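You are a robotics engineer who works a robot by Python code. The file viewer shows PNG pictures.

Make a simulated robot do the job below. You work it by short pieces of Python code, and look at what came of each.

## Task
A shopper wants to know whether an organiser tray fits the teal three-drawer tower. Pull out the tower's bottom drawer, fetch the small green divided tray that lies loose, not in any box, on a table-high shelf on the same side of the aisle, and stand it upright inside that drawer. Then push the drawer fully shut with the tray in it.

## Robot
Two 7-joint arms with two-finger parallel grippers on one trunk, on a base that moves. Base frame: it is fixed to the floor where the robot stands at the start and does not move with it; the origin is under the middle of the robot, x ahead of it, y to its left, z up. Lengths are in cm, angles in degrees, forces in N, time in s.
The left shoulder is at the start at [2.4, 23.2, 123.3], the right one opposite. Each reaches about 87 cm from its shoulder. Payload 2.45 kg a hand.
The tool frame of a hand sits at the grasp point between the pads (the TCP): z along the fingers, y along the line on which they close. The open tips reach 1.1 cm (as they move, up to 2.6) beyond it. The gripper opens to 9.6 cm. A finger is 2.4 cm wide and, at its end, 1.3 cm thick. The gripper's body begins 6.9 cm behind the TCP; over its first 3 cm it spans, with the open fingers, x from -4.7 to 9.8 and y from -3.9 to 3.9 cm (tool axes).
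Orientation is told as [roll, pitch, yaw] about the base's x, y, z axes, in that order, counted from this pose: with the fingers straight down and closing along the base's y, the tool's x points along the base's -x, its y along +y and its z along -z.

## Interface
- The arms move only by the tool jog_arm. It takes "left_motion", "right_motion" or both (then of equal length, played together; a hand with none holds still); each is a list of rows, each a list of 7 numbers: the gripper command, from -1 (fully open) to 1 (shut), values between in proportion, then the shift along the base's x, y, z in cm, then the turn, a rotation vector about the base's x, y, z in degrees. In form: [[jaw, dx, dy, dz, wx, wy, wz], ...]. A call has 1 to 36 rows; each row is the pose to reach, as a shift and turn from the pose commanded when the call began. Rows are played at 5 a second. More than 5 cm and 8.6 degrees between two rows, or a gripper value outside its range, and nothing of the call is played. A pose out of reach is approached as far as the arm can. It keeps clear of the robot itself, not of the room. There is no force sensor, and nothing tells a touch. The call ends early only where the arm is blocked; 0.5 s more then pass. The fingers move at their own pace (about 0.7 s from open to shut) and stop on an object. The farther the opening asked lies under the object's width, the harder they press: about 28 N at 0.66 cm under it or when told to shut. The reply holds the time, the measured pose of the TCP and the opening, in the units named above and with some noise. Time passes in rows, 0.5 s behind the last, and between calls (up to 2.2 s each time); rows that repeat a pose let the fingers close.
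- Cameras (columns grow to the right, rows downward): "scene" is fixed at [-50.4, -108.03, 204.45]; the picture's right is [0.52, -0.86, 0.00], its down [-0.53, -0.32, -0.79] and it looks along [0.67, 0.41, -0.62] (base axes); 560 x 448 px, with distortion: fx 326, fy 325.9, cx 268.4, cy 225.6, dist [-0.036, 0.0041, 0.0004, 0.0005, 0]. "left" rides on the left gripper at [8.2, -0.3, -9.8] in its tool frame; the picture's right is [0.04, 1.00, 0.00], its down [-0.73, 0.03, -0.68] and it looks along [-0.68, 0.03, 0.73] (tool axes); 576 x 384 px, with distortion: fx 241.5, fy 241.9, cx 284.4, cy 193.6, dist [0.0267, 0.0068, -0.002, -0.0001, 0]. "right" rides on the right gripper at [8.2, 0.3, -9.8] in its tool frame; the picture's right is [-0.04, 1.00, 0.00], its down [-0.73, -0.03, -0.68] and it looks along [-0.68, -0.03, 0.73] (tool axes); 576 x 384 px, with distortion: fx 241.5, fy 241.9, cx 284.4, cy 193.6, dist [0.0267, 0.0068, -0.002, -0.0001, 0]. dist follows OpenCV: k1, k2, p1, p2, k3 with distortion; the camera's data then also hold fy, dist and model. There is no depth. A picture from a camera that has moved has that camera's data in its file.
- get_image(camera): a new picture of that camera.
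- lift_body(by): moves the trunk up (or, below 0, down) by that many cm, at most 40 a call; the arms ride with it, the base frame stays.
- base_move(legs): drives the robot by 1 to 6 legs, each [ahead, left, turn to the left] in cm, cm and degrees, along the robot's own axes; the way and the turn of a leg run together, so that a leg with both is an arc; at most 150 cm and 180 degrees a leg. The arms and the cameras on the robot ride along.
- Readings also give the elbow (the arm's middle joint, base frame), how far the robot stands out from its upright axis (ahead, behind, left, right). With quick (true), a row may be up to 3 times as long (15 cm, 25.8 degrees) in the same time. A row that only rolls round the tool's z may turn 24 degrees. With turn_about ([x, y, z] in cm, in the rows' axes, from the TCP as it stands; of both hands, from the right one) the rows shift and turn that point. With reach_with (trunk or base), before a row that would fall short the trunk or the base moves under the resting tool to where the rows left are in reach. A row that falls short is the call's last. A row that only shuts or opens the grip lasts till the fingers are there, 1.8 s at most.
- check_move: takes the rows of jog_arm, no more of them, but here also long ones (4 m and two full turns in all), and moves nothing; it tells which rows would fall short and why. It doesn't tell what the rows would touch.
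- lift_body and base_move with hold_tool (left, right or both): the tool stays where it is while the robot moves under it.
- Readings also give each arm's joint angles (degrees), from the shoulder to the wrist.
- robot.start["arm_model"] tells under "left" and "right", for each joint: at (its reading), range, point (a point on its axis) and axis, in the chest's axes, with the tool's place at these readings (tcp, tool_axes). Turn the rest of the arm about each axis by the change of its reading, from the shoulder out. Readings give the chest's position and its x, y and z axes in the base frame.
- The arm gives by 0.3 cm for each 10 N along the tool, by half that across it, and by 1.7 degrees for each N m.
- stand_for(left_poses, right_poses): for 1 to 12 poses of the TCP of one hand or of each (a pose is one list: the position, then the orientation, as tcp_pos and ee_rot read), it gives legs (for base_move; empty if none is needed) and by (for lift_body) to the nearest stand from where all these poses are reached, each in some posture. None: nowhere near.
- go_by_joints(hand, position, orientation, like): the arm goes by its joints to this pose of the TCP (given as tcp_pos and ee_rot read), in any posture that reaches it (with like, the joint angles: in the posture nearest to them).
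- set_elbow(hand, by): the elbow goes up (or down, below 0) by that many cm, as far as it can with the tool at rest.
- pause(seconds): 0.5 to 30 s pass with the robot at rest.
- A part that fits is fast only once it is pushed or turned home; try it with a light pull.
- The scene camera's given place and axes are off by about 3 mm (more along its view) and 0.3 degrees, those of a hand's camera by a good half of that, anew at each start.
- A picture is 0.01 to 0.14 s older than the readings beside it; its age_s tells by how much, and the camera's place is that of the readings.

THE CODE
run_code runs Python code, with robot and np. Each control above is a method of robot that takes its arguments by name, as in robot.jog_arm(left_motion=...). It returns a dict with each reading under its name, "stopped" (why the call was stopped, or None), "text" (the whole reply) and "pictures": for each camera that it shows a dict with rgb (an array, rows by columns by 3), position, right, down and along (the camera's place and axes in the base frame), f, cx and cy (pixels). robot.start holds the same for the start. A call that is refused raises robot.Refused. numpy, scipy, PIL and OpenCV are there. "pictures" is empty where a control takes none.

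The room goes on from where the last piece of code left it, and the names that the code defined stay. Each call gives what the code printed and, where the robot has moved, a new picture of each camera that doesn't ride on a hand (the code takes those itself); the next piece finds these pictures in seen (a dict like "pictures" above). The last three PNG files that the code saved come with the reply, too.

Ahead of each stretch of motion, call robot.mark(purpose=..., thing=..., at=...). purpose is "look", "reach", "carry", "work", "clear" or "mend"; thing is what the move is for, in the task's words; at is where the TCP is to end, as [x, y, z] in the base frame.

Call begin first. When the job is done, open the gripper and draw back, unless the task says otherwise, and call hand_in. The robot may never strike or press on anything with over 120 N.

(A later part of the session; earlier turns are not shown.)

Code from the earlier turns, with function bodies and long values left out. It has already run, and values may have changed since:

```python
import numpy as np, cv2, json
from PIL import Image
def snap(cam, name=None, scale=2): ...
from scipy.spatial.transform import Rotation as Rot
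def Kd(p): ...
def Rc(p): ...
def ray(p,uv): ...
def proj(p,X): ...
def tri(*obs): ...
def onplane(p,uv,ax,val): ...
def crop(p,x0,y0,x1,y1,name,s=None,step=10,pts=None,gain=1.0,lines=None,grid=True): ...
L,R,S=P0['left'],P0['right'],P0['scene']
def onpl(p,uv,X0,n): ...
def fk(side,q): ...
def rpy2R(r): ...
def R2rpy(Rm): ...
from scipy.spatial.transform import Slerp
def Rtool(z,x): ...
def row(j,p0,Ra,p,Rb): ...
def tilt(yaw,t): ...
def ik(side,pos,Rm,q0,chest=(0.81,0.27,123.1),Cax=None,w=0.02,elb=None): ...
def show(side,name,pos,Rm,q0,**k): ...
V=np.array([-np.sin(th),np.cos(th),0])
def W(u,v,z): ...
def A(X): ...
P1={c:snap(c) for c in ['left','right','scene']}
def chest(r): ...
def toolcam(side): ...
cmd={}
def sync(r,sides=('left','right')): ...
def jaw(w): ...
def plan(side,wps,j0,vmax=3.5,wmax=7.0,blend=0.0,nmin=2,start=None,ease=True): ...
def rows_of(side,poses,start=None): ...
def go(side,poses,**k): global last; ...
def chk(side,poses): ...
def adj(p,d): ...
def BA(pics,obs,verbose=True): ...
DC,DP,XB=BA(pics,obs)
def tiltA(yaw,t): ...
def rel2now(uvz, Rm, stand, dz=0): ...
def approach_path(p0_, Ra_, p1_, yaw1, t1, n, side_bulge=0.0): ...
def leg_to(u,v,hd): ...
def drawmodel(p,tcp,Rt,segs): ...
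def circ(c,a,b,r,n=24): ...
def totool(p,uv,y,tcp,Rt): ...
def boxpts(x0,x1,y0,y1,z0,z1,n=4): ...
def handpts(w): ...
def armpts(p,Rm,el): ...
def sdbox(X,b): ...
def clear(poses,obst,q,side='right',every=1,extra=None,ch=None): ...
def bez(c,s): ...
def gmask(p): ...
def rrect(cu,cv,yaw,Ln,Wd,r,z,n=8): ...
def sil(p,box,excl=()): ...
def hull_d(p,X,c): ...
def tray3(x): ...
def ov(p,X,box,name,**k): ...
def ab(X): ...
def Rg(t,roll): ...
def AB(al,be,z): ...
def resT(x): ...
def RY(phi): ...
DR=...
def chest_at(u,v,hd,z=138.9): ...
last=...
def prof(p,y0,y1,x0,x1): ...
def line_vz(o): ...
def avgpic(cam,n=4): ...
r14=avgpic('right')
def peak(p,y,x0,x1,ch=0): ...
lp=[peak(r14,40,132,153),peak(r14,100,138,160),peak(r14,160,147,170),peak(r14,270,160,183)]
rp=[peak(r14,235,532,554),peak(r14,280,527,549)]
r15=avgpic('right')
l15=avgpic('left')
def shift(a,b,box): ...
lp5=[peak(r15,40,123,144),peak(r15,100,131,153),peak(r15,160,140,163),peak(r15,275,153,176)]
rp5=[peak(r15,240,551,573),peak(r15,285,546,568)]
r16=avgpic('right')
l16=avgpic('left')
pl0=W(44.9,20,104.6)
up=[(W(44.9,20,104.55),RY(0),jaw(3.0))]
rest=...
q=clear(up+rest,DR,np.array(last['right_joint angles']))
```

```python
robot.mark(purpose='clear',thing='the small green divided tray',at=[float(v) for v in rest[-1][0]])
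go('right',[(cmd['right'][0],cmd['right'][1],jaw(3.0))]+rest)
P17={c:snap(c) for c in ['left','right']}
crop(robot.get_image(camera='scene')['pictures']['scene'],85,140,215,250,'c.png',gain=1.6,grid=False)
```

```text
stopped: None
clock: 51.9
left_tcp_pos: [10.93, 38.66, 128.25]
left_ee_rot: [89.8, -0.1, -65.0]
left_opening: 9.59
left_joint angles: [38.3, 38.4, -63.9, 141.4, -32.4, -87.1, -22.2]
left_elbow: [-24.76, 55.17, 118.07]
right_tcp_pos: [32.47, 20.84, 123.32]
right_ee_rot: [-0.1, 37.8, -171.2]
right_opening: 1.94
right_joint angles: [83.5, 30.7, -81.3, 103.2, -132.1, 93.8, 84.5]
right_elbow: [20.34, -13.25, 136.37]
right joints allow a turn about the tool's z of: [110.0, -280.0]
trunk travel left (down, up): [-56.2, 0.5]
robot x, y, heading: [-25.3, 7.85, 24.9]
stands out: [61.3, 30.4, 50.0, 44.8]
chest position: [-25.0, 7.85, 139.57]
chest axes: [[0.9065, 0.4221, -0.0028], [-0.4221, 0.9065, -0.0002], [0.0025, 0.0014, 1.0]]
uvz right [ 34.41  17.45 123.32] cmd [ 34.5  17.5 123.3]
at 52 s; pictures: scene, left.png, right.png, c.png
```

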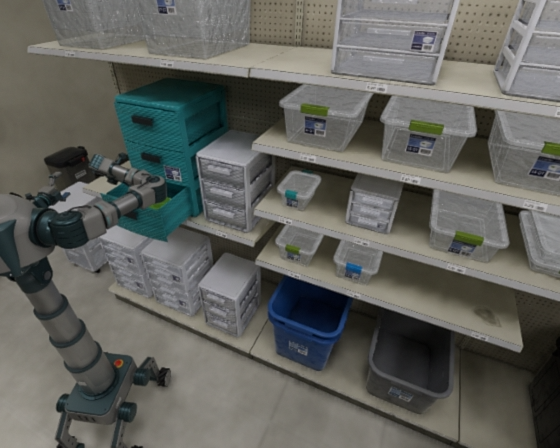

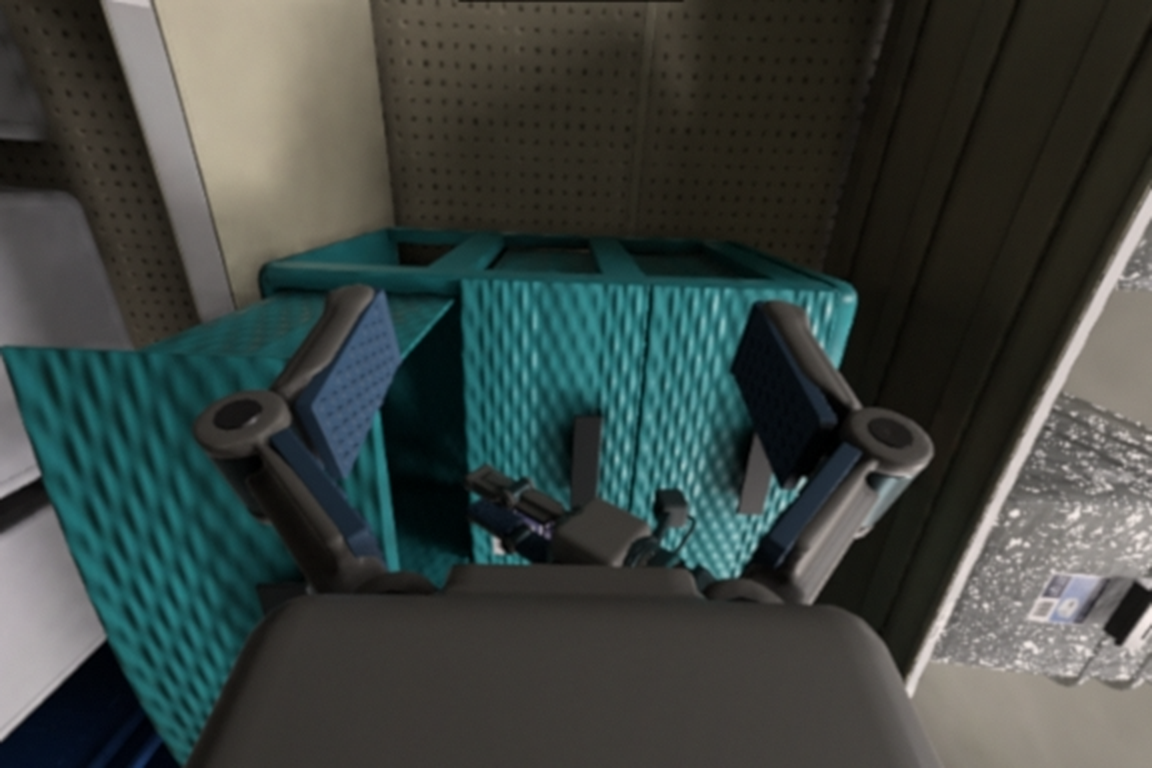

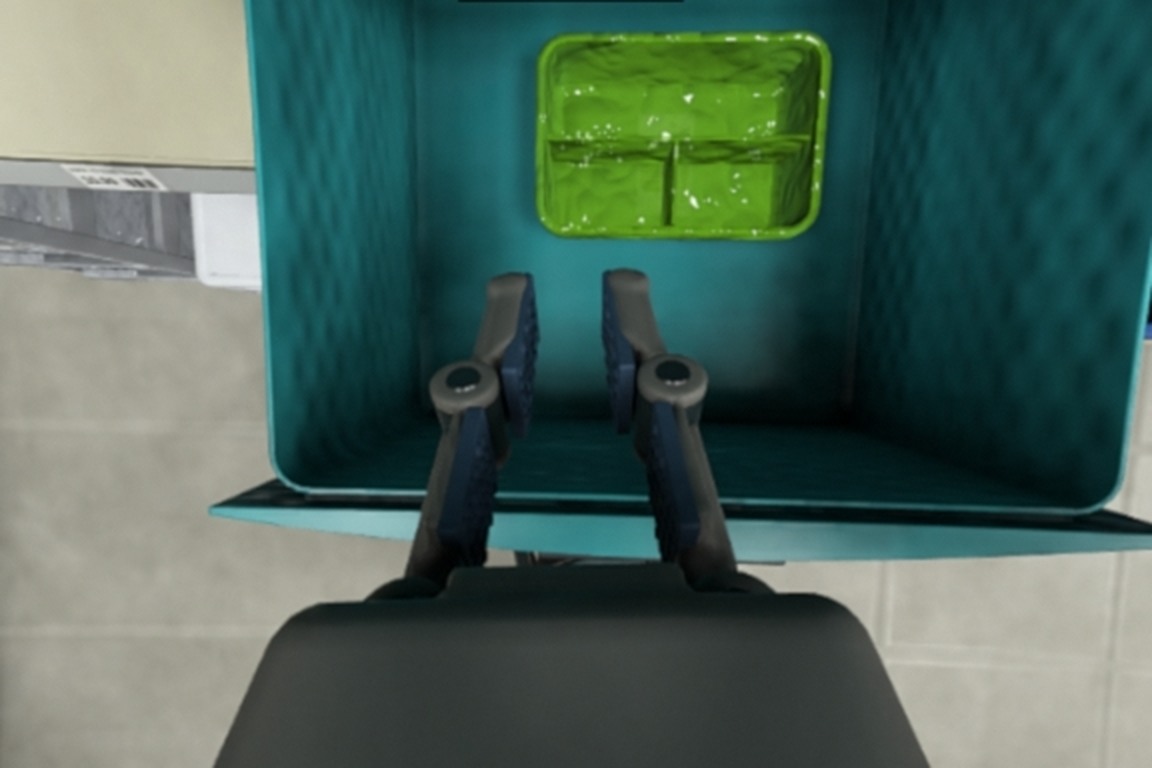

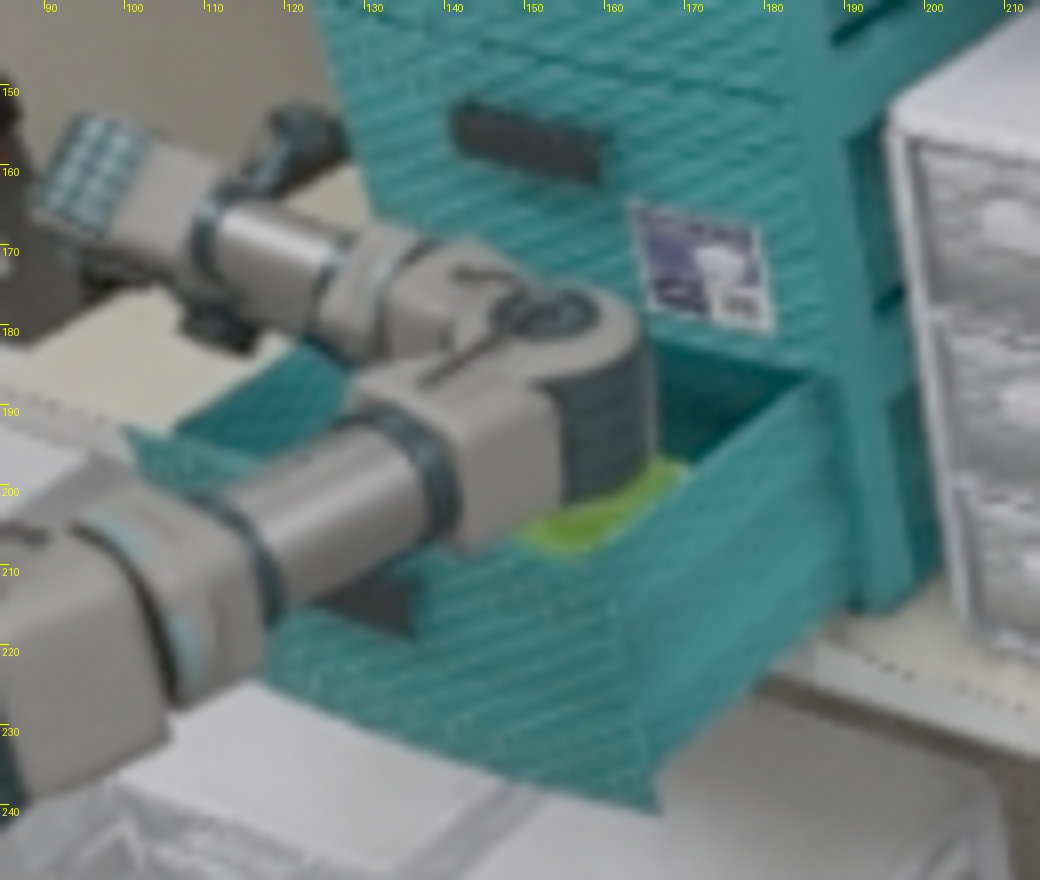

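```python
DR['handle']=[24.35,26.4,6.9,18.9,110.9,113.7]
RP=tiltA(3,50)
ctrl=[cmd['right'][0],W(23,14.5,124.3),W(16.5,13,121),W(20.4,13,112.65)]
n=10;ss=np.linspace(0,1,n+1)[1:];ss=0.55*ss+0.45*(3*ss**2-2*ss**3)
sl=Slerp([0,1],Rot.from_matrix([cmd['right'][1],RP]))
pp=[(bez(ctrl,s),sl(s).as_matrix(),float(np.interp(s,[0,0.5],[jaw(1.5),1]))) for s in ss]
print(np.round([np.linalg.norm(pp[i+1][0]-pp[i][0]) for i in range(n-1)],1))
clear(pp,DR,np.array(last['right_joint angles']))
c=robot.check_move(right_motion=rows_of('right',pp+[(W(44.9,13,112.65),RP,1)]));print(c['text'])
if 'every row is in reach' in c['text']:
    robot.mark(purpose='reach',thing="the bottom drawer's handle",at=[float(v) for v in W(21.6,13,112.65)])
    go('right',pp)
    r18=avgpic('right');crop(r18,0,0,576,384,'a.png',gain=1.4,grid=False,step=20,pts=proj(r18,[W(24.4,6.95,113.65),W(24.4,18.85,113.65),W(24.4,6.95,110.9),W(24.4,18.85,110.9)]))
```

```text
[2.8 3.  2.9 2.5 2.2 2.  2.  2.  1.7]
0 [ 32.2  16.9 123.4] elb [ 19. -15. 136.] e0.0 [(5.0, 'fing', 'front'), (9.2, 'body', 'front'), (9.5, 'fing', 'handle')]
1 [ 29.5  16.2 123.5] elb [ 19. -16. 136.] e0.0 [(3.2, 'fing', 'front'), (7.9, 'fing', 'handle'), (9.7, 'body', 'front')]
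2 [ 26.6  15.4 123.2] elb [ 19. -16. 136.] e0.0 [(2.6, 'fing', 'front'), (6.8, 'fing', 'handle'), (10.7, 'body', 'front')]
3 [ 23.9  14.7 122.5] elb [ 19. -16. 135.] e0.0 [(2.5, 'fing', 'front'), (6.1, 'fing', 'handle'), (11.9, 'body', 'front')]
4 [ 21.7  14.1 121.5] elb [ 19. -16. 134.] e0.0 [(3.3, 'fing', 'front'), (5.3, 'fing', 'handle'), (12.6, 'body', 'front')]
5 [ 20.1  13.6 120. ] elb [ 19. -16. 133.] e0.0 [(3.6, 'fing', 'front'), (4.8, 'fing', 'handle'), (12.7, 'body', 'front')]
6 [ 19.4  13.3 118.2] elb [ 18. -16. 132.] e0.0 [(4.0, 'fing', 'handle'), (4.1, 'fing', 'front'), (12.2, 'body', 'front')]
7 [ 19.3  13.1 116.2] elb [ 18. -16. 131.] e0.0 [(2.8, 'fing', 'handle'), (4.2, 'fing', 'front'), (11.3, 'body', 'front')]
8 [ 19.7  13.  114.3] elb [ 18. -16. 130.] e0.0 [(1.8, 'fing', 'handle'), (3.7, 'fing', 'front'), (10.3, 'body', 'front')]
9 [ 20.4  13.  112.6] elb [ 18. -17. 130.] e0.0 [(1.1, 'fing', 'handle'), (3.1, 'fing', 'front'), (9.1, 'body', 'handle')]
every row is in reach
stopped: None
clock: 54.4
left_tcp_pos: [10.93, 38.67, 128.21]
left_ee_rot: [89.8, -0.1, -64.9]
left_opening: 9.59
left_joint angles: [38.1, 38.5, -64.1, 141.1, -32.8, -86.8, -21.9]
left_elbow: [-24.72, 54.8, 117.92]
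right_tcp_pos: [18.92, 14.82, 112.71]
right_ee_rot: [0.1, 49.9, -171.0]
right_opening: 0.0
right_joint angles: [88.2, 28.1, -116.3, 131.1, -150.7, 100.6, 126.1]
right_elbow: [20.42, -11.86, 137.7]
right joints allow a turn about the tool's z of: [60.0, -330.0]
trunk travel left (down, up): [-56.2, 0.5]
robot x, y, heading: [-25.29, 7.85, 24.9]
stands out: [47.2, 30.4, 50.0, 44.3]
chest position: [-25.1, 7.76, 139.81]
chest axes: [[0.9065, 0.4221, -0.0023], [-0.4221, 0.9065, -0.0004], [0.0019, 0.0013, 1.0]]
uvz right [ 20.32  12.83 112.71] cmd [ 20.4   13.   112.65]
at 54 s; pictures: scene, a.png
```

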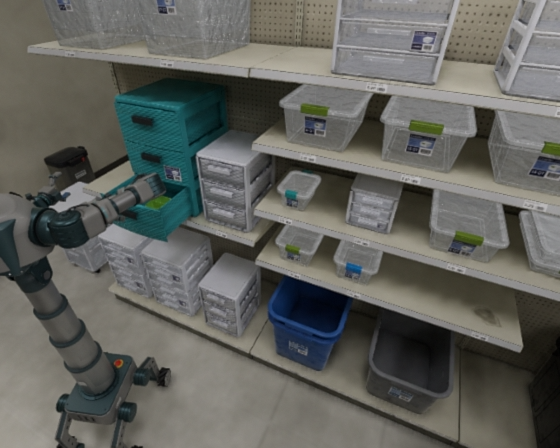

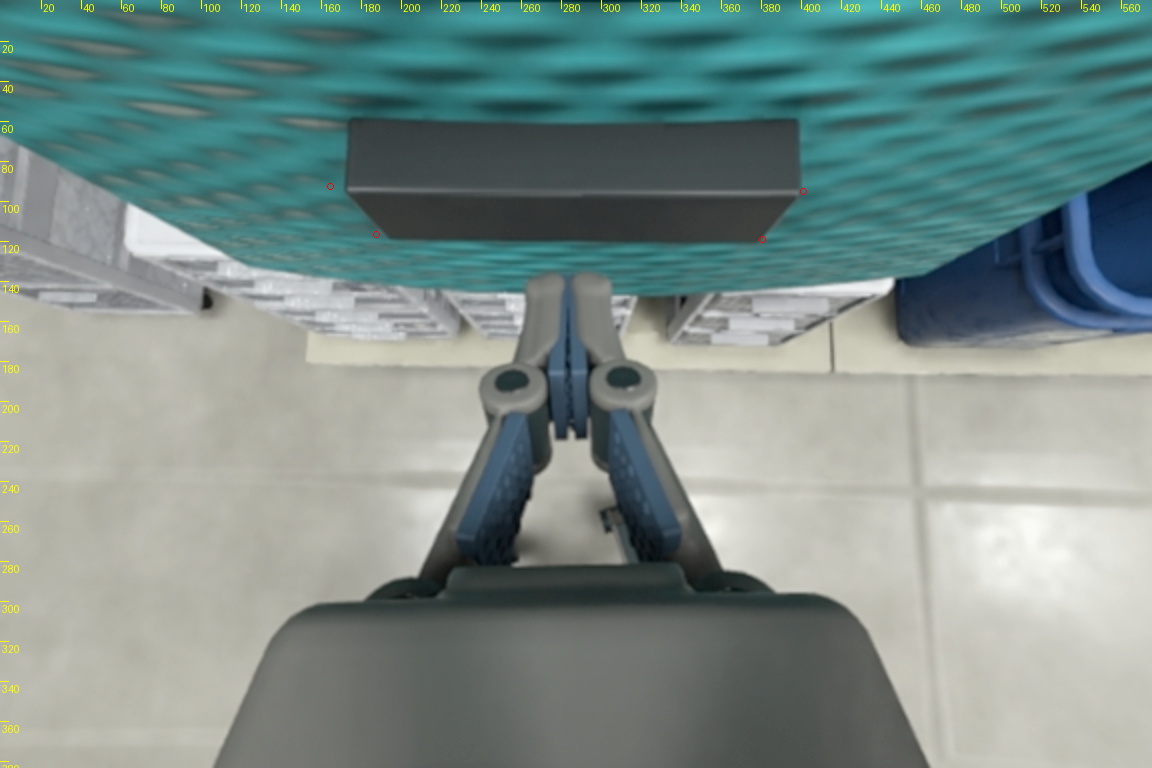

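```python
robot.mark(purpose='work',thing="the tower's bottom drawer",at=[float(v) for v in W(44.9,13,112.55)])
us=[21.0,21.8,23.2,25.2,27.6,30.1,32.6,35.1,37.5,39.7,41.5,42.9,43.9,44.5,44.9]
go('right',[(W(u,13,112.55),RP,1) for u in us])
r19=avgpic('right');l19=avgpic('left');s19=avgpic('scene')
crop(r19,0,0,576,384,'a.png',gain=1.4,grid=False,step=20);crop(l19,90,90,450,300,'b.png',gain=1.6,grid=False,step=20);crop(s19,100,60,240,240,'c.png',gain=1.6,grid=False)
```

```text
stopped: None
clock: 57.6
left_tcp_pos: [10.82, 38.62, 128.29]
left_ee_rot: [89.8, -0.1, -65.0]
left_opening: 9.59
left_joint angles: [38.8, 38.2, -63.4, 141.8, -31.6, -87.6, -22.9]
left_elbow: [-24.24, 55.16, 117.79]
right_tcp_pos: [43.19, 17.2, 112.63]
right_ee_rot: [0.1, 49.6, -171.1]
right_opening: 0.0
right_joint angles: [92.9, 31.1, -116.3, 90.0, -143.1, 62.5, 100.2]
right_elbow: [20.58, -13.74, 139.34]
right joints allow a turn about the tool's z of: [100.0, -290.0]
trunk travel left (down, up): [-56.2, 0.5]
robot x, y, heading: [-25.29, 7.85, 24.9]
stands out: [69.2, 30.4, 49.9, 46.6]
chest position: [-25.02, 7.75, 139.12]
chest axes: [[0.9065, 0.4221, -0.0028], [-0.4221, 0.9065, -0.0001], [0.0025, 0.0012, 1.0]]
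uvz right [ 44.71  12.75 112.63] cmd [ 44.9   13.   112.55]
at 58 s; pictures: scene, a.png, b.png, c.png
```

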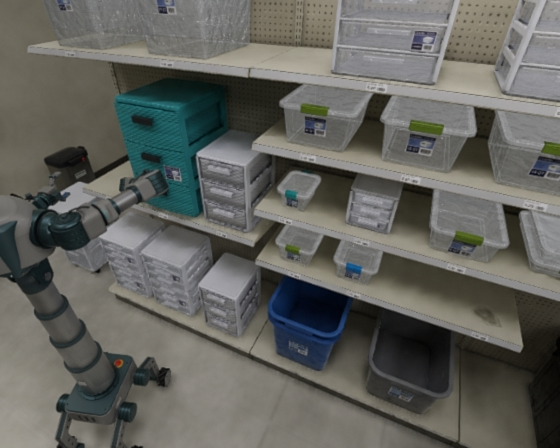

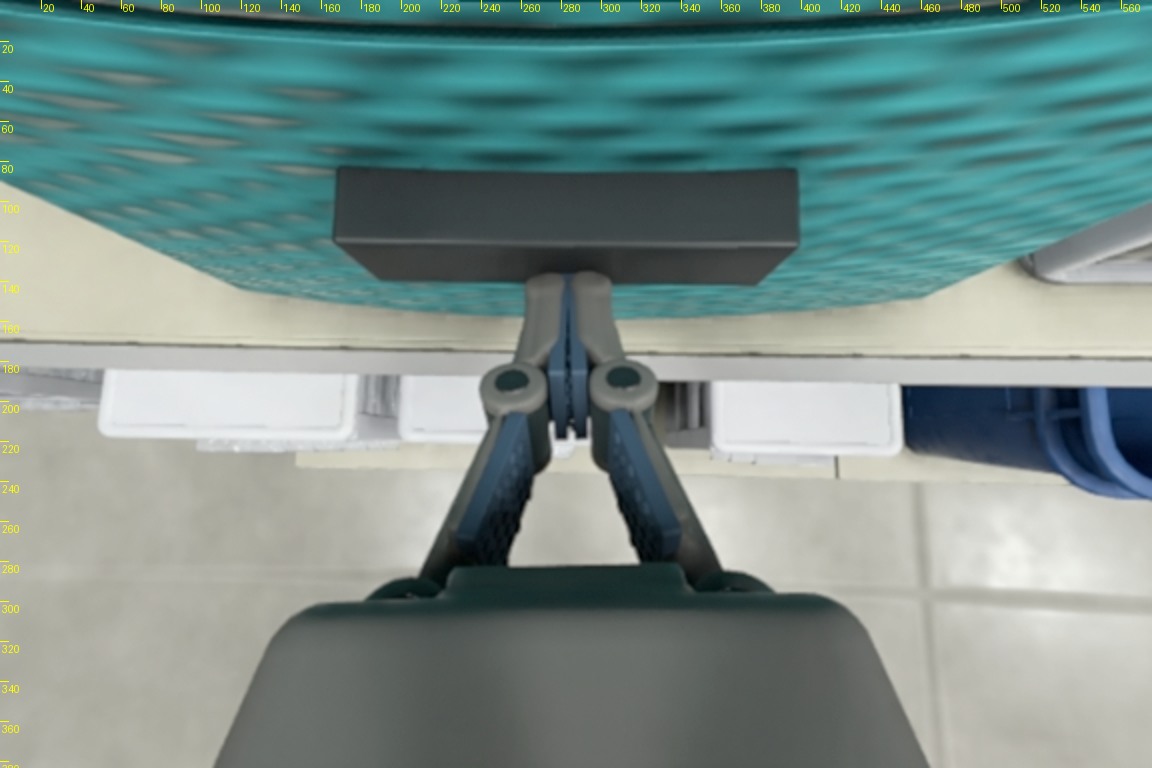

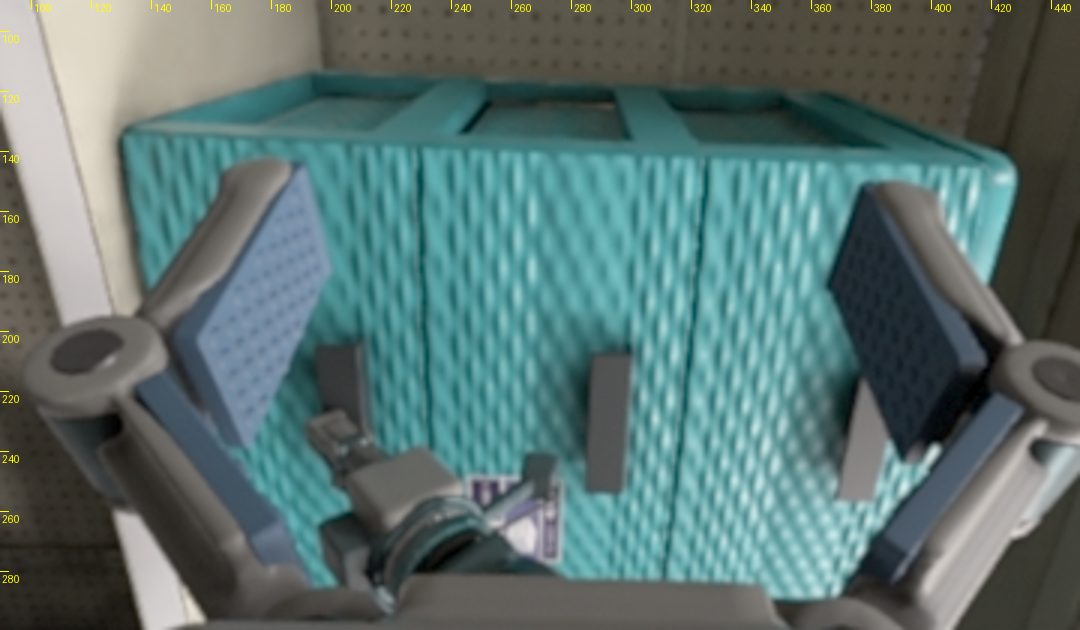

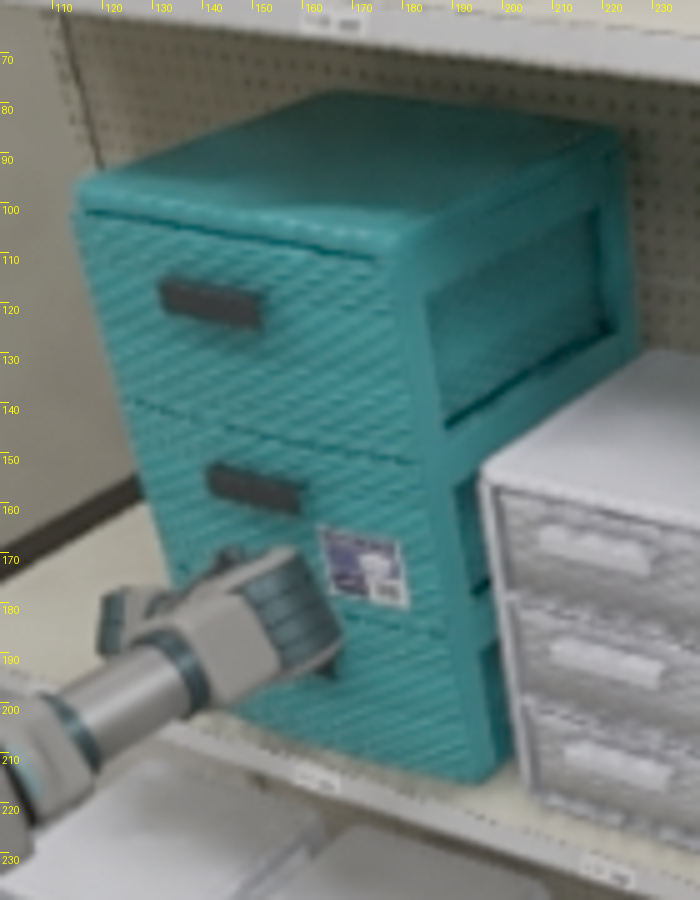

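```python
s1=P1['scene']
print('tower top vs start',shift(s1,s19,(108,72,232,125)),'mid handle',shift(s1,s19,(138,148,184,168)),'bottom right corner',shift(s1,s19,(178,196,202,220)))
print('neighbour',shift(s1,s19,(205,130,270,230)))
lc=adj(l19,DC['left'])
crop(l19,185,190,310,225,'a.png',gain=1.6,grid=False,step=5)
crop(l19,120,120,340,150,'b.png',gain=1.6,grid=False,step=10)
for n,uv,z in [('bottom',(195.3,204.2),None),('bottom',(208.5,204.2),None),('mid',(287,207.3),None),('mid',(299.5,207.7),None)]:
    print(n,A(onpl(lc,uv,W(0,18.9,0),V)))
for uv in [(166,119),(398.7,121.5)]: print('handle top front',A(onplane(r19,uv,2,113.55)))
print('gap',A(onplane(r19,(280,22),2,117.7)),A(onplane(r19,(280,13),2,118.05)),A(onplane(r19,(280,85.5),2,113.55)))
Image.fromarray(np.hstack([s1['rgb'][165:230,160:215],s19['rgb'][165:230,160:215]])).resize((1320,780),Image.BICUBIC).save('c.png')
```

```text
tower top vs start (array([0.08, 0.02], dtype=float32), 0.999) mid handle (array([0.14, 0.06], dtype=float32), 0.988) bottom right corner (array([-0.19, -0.02], dtype=float32), 0.984)
neighbour (array([0.04, 0.  ], dtype=float32), 0.998)
bottom [ 48.01  18.9  110.84]
bottom [ 48.17  18.9  113.48]
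mid [ 47.7   18.9  129.74]
mid [ 47.67  18.9  132.34]
handle top front [ 47.48  18.58 113.55]
handle top front [ 47.5    7.05 113.55]
gap [ 49.06  12.7  117.7 ] [ 49.05  12.68 118.05] [ 49.33  12.9  113.55]
at 58 s; pictures: a.png, b.png, c.png
```

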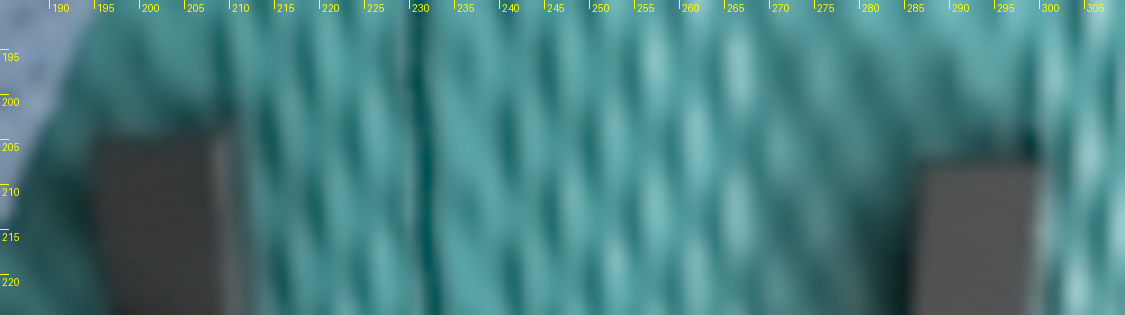

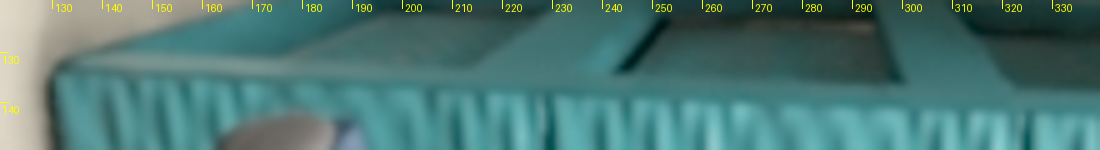

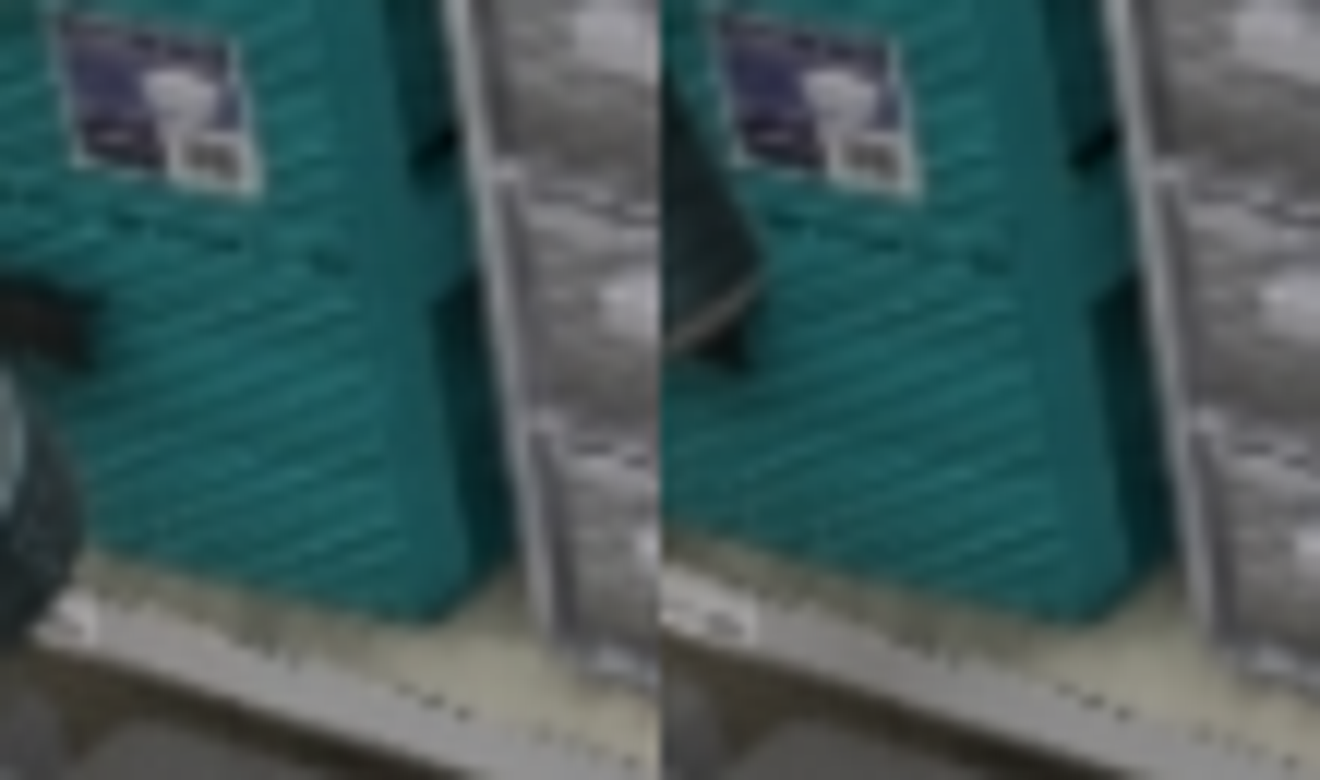

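```python
endp=W(29,11.5,117)
robot.mark(purpose='clear',thing="the tower's bottom drawer",at=[float(v) for v in endp])
bk=plan('right',[(W(41,13,112.9),RP,0.4),(endp,RP,-1)],1,vmax=3.2,blend=0.8)
bk=[(p,Rm,-1.0 if i>=2 else j) for i,(p,Rm,j) in enumerate(bk)]
go('right',bk)
r20=avgpic('right');l20=avgpic('left');s20=avgpic('scene')
print('bottom handle, pushed vs released',shift(l19,l20,(192,196,216,218)),'mid handle',shift(l19,l20,(280,198,306,220)))
crop(r20,0,0,576,384,'a.png',gain=1.3,grid=False,step=40);crop(l20,90,90,450,300,'b.png',gain=1.6,grid=False,step=20)
d=np.abs(s20['rgb'].astype(int)-S['rgb'].astype(int)).sum(2)
Image.fromarray(np.clip(d*2,0,255).astype(np.uint8)).resize((1120,896)).save('c.png')
```

```text
stopped: None
clock: 60.0
left_tcp_pos: [10.86, 38.62, 128.26]
left_ee_rot: [89.8, -0.1, -65.0]
left_opening: 9.59
left_joint angles: [38.3, 38.3, -63.7, 141.3, -32.3, -87.0, -22.3]
left_elbow: [-24.39, 54.62, 117.99]
right_tcp_pos: [27.83, 14.35, 117.03]
right_ee_rot: [-0.2, 49.6, -171.2]
right_opening: 9.6
right_joint angles: [97.4, 36.7, -115.2, 123.8, -145.0, 86.3, 114.0]
right_elbow: [20.36, -16.89, 142.22]
right joints allow a turn about the tool's z of: [90.0, -310.0]
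trunk travel left (down, up): [-56.2, 0.5]
robot x, y, heading: [-25.3, 7.85, 24.9]
stands out: [54.4, 30.4, 49.9, 49.0]
chest position: [-25.1, 7.73, 139.48]
chest axes: [[0.9065, 0.4221, -0.0026], [-0.4221, 0.9065, 0.0], [0.0023, 0.0011, 1.0]]
uvz right [ 29.14  11.46 117.03] cmd [ 29.   11.5 117. ]
bottom handle, pushed vs released (array([-0.55, -0.74], dtype=float32), 0.954) mid handle (array([ 0.01, -0.03], dtype=float32), 0.999)
at 60 s; pictures: scene, a.png, b.png, c.png
```

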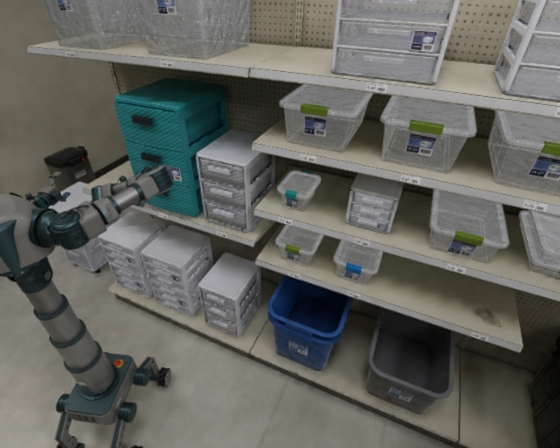

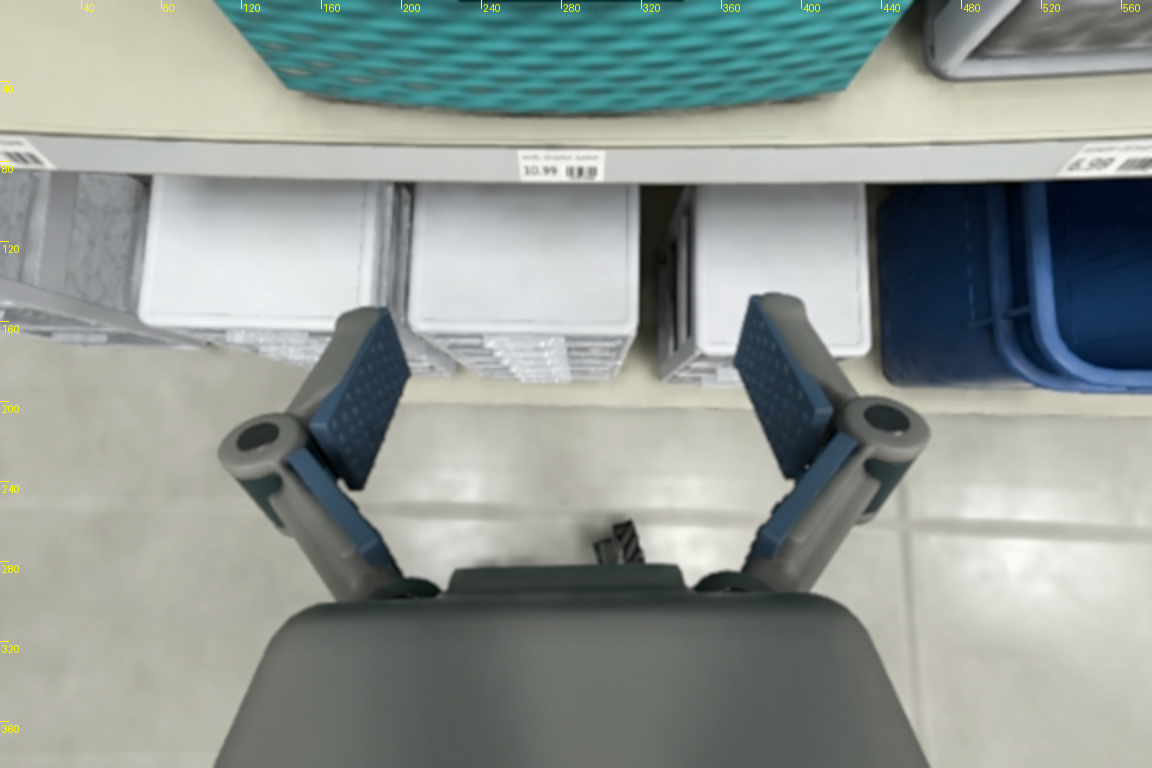

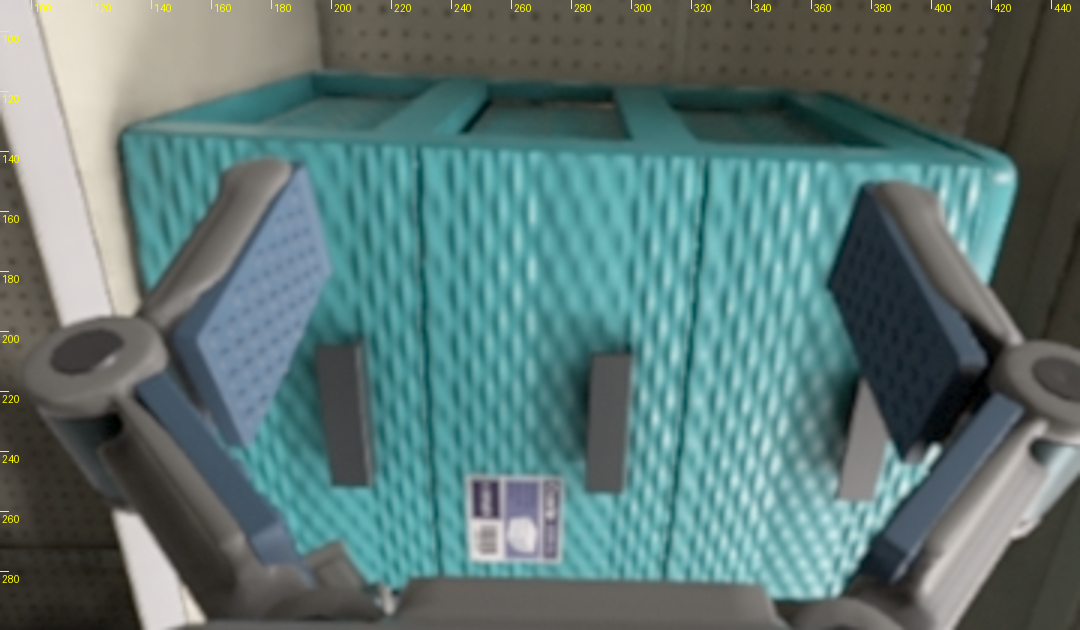

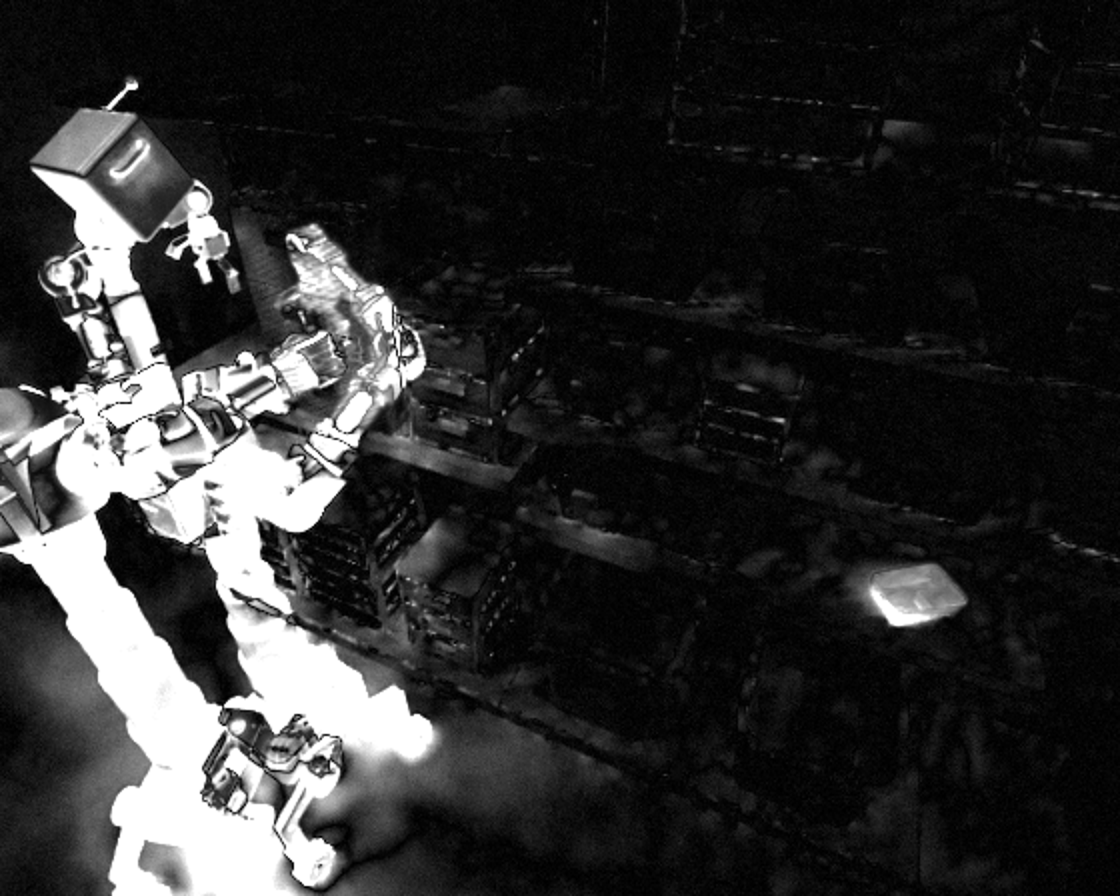

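```python
def edge_y(p,x0,x1,y0,y1):
    im=p['rgb'][y0:y1,x0:x1].astype(float);g=((im[...,1]-im[...,0])).mean(1);g=(g-g.min())/(g.max()-g.min())
    d=np.abs(np.diff(g));d=np.clip(d-0.4*d.max(),0,None);return float((d*(np.arange(y0,y1-1)+.5)).sum()/d.sum())
lc=adj(l20,DC['left']);res=[]
for n,x0,x1,y0,y1 in [('bottom',202,210,246,258),('mid',287,295,248,260),('top',371,378,250,262)]:
    y=edge_y(l20,x0,x1,y0,y1);X=A(onpl(lc,((x0+x1-1)/2,y),W(0,7.05,0),V));res.append(X);print(n,round(y,2),X)
res=np.array(res);print('bottom minus line of the upper two (cm, + is deeper in):',round(res[0,0]-(2*res[1,0]-res[2,0]),2))
print('bottom drawer texture vs start',shift(P1['scene'],s20,(172,190,190,210)),'top',shift(P1['scene'],s20,(155,118,178,145)))
crop(l20,185,190,400,270,'a.png',gain=1.5,grid=False)
```

```text
bottom 252.06 [ 47.86   7.05 111.82]
mid 254.08 [ 47.72   7.05 130.98]
top 256.92 [ 47.38   7.05 149.97]
bottom minus line of the upper two (cm, + is deeper in): -0.2
bottom drawer texture vs start None top None
at 60 s; pictures: a.png
```

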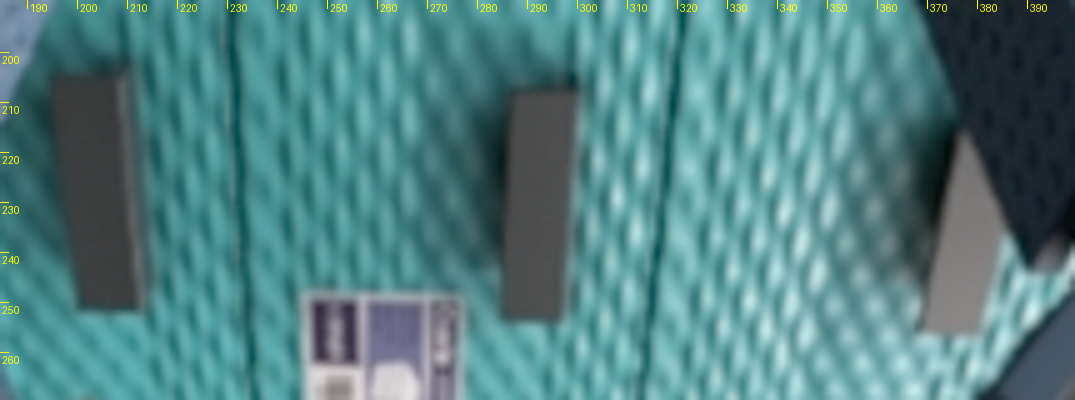

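```python
def ncc_shift(a,b,box,rng_=1.5):
    x0,y0,x1,y1=box
    hp=lambda p:(lambda g:cv2.GaussianBlur(g,(0,0),0.5)-cv2.GaussianBlur(g,(0,0),2.0))(p['rgb'][...,1:].astype(np.float32).mean(2))
    ga,gb=hp(a),hp(b);t=ga[y0:y1,x0:x1].ravel();best=(-2,)
    for dx in np.arange(-rng_,rng_+.01,0.1):
        for dy in np.arange(-rng_,rng_+.01,0.1):
            w=cv2.warpAffine(gb,np.float32([[1,0,dx+x0],[0,1,dy+y0]]),(x1-x0,y1-y0),flags=cv2.INTER_CUBIC|cv2.WARP_INVERSE_MAP).ravel()
            c=np.corrcoef(t,w)[0,1]
            if c>best[0]: best=(round(float(c),2),round(float(dx),1),round(float(dy),1))
    return best
print('bottom front',ncc_shift(P1['scene'],s20,(171,188,189,210)),'top front',ncc_shift(P1['scene'],s20,(155,118,178,145)))
print('1 cm of opening would shift it by',proj(S,W(49,0,108))-proj(S,W(50,0,108)))
```

```text
bottom front (0.98, -0.1, 0.0) top front (0.99, 0.0, 0.0)
1 cm of opening would shift it by [[-1.15  0.95]]
at 60 s; pictures: none, as the robot has not moved
```

Request:
hand_in()

```text
Handed in.
```

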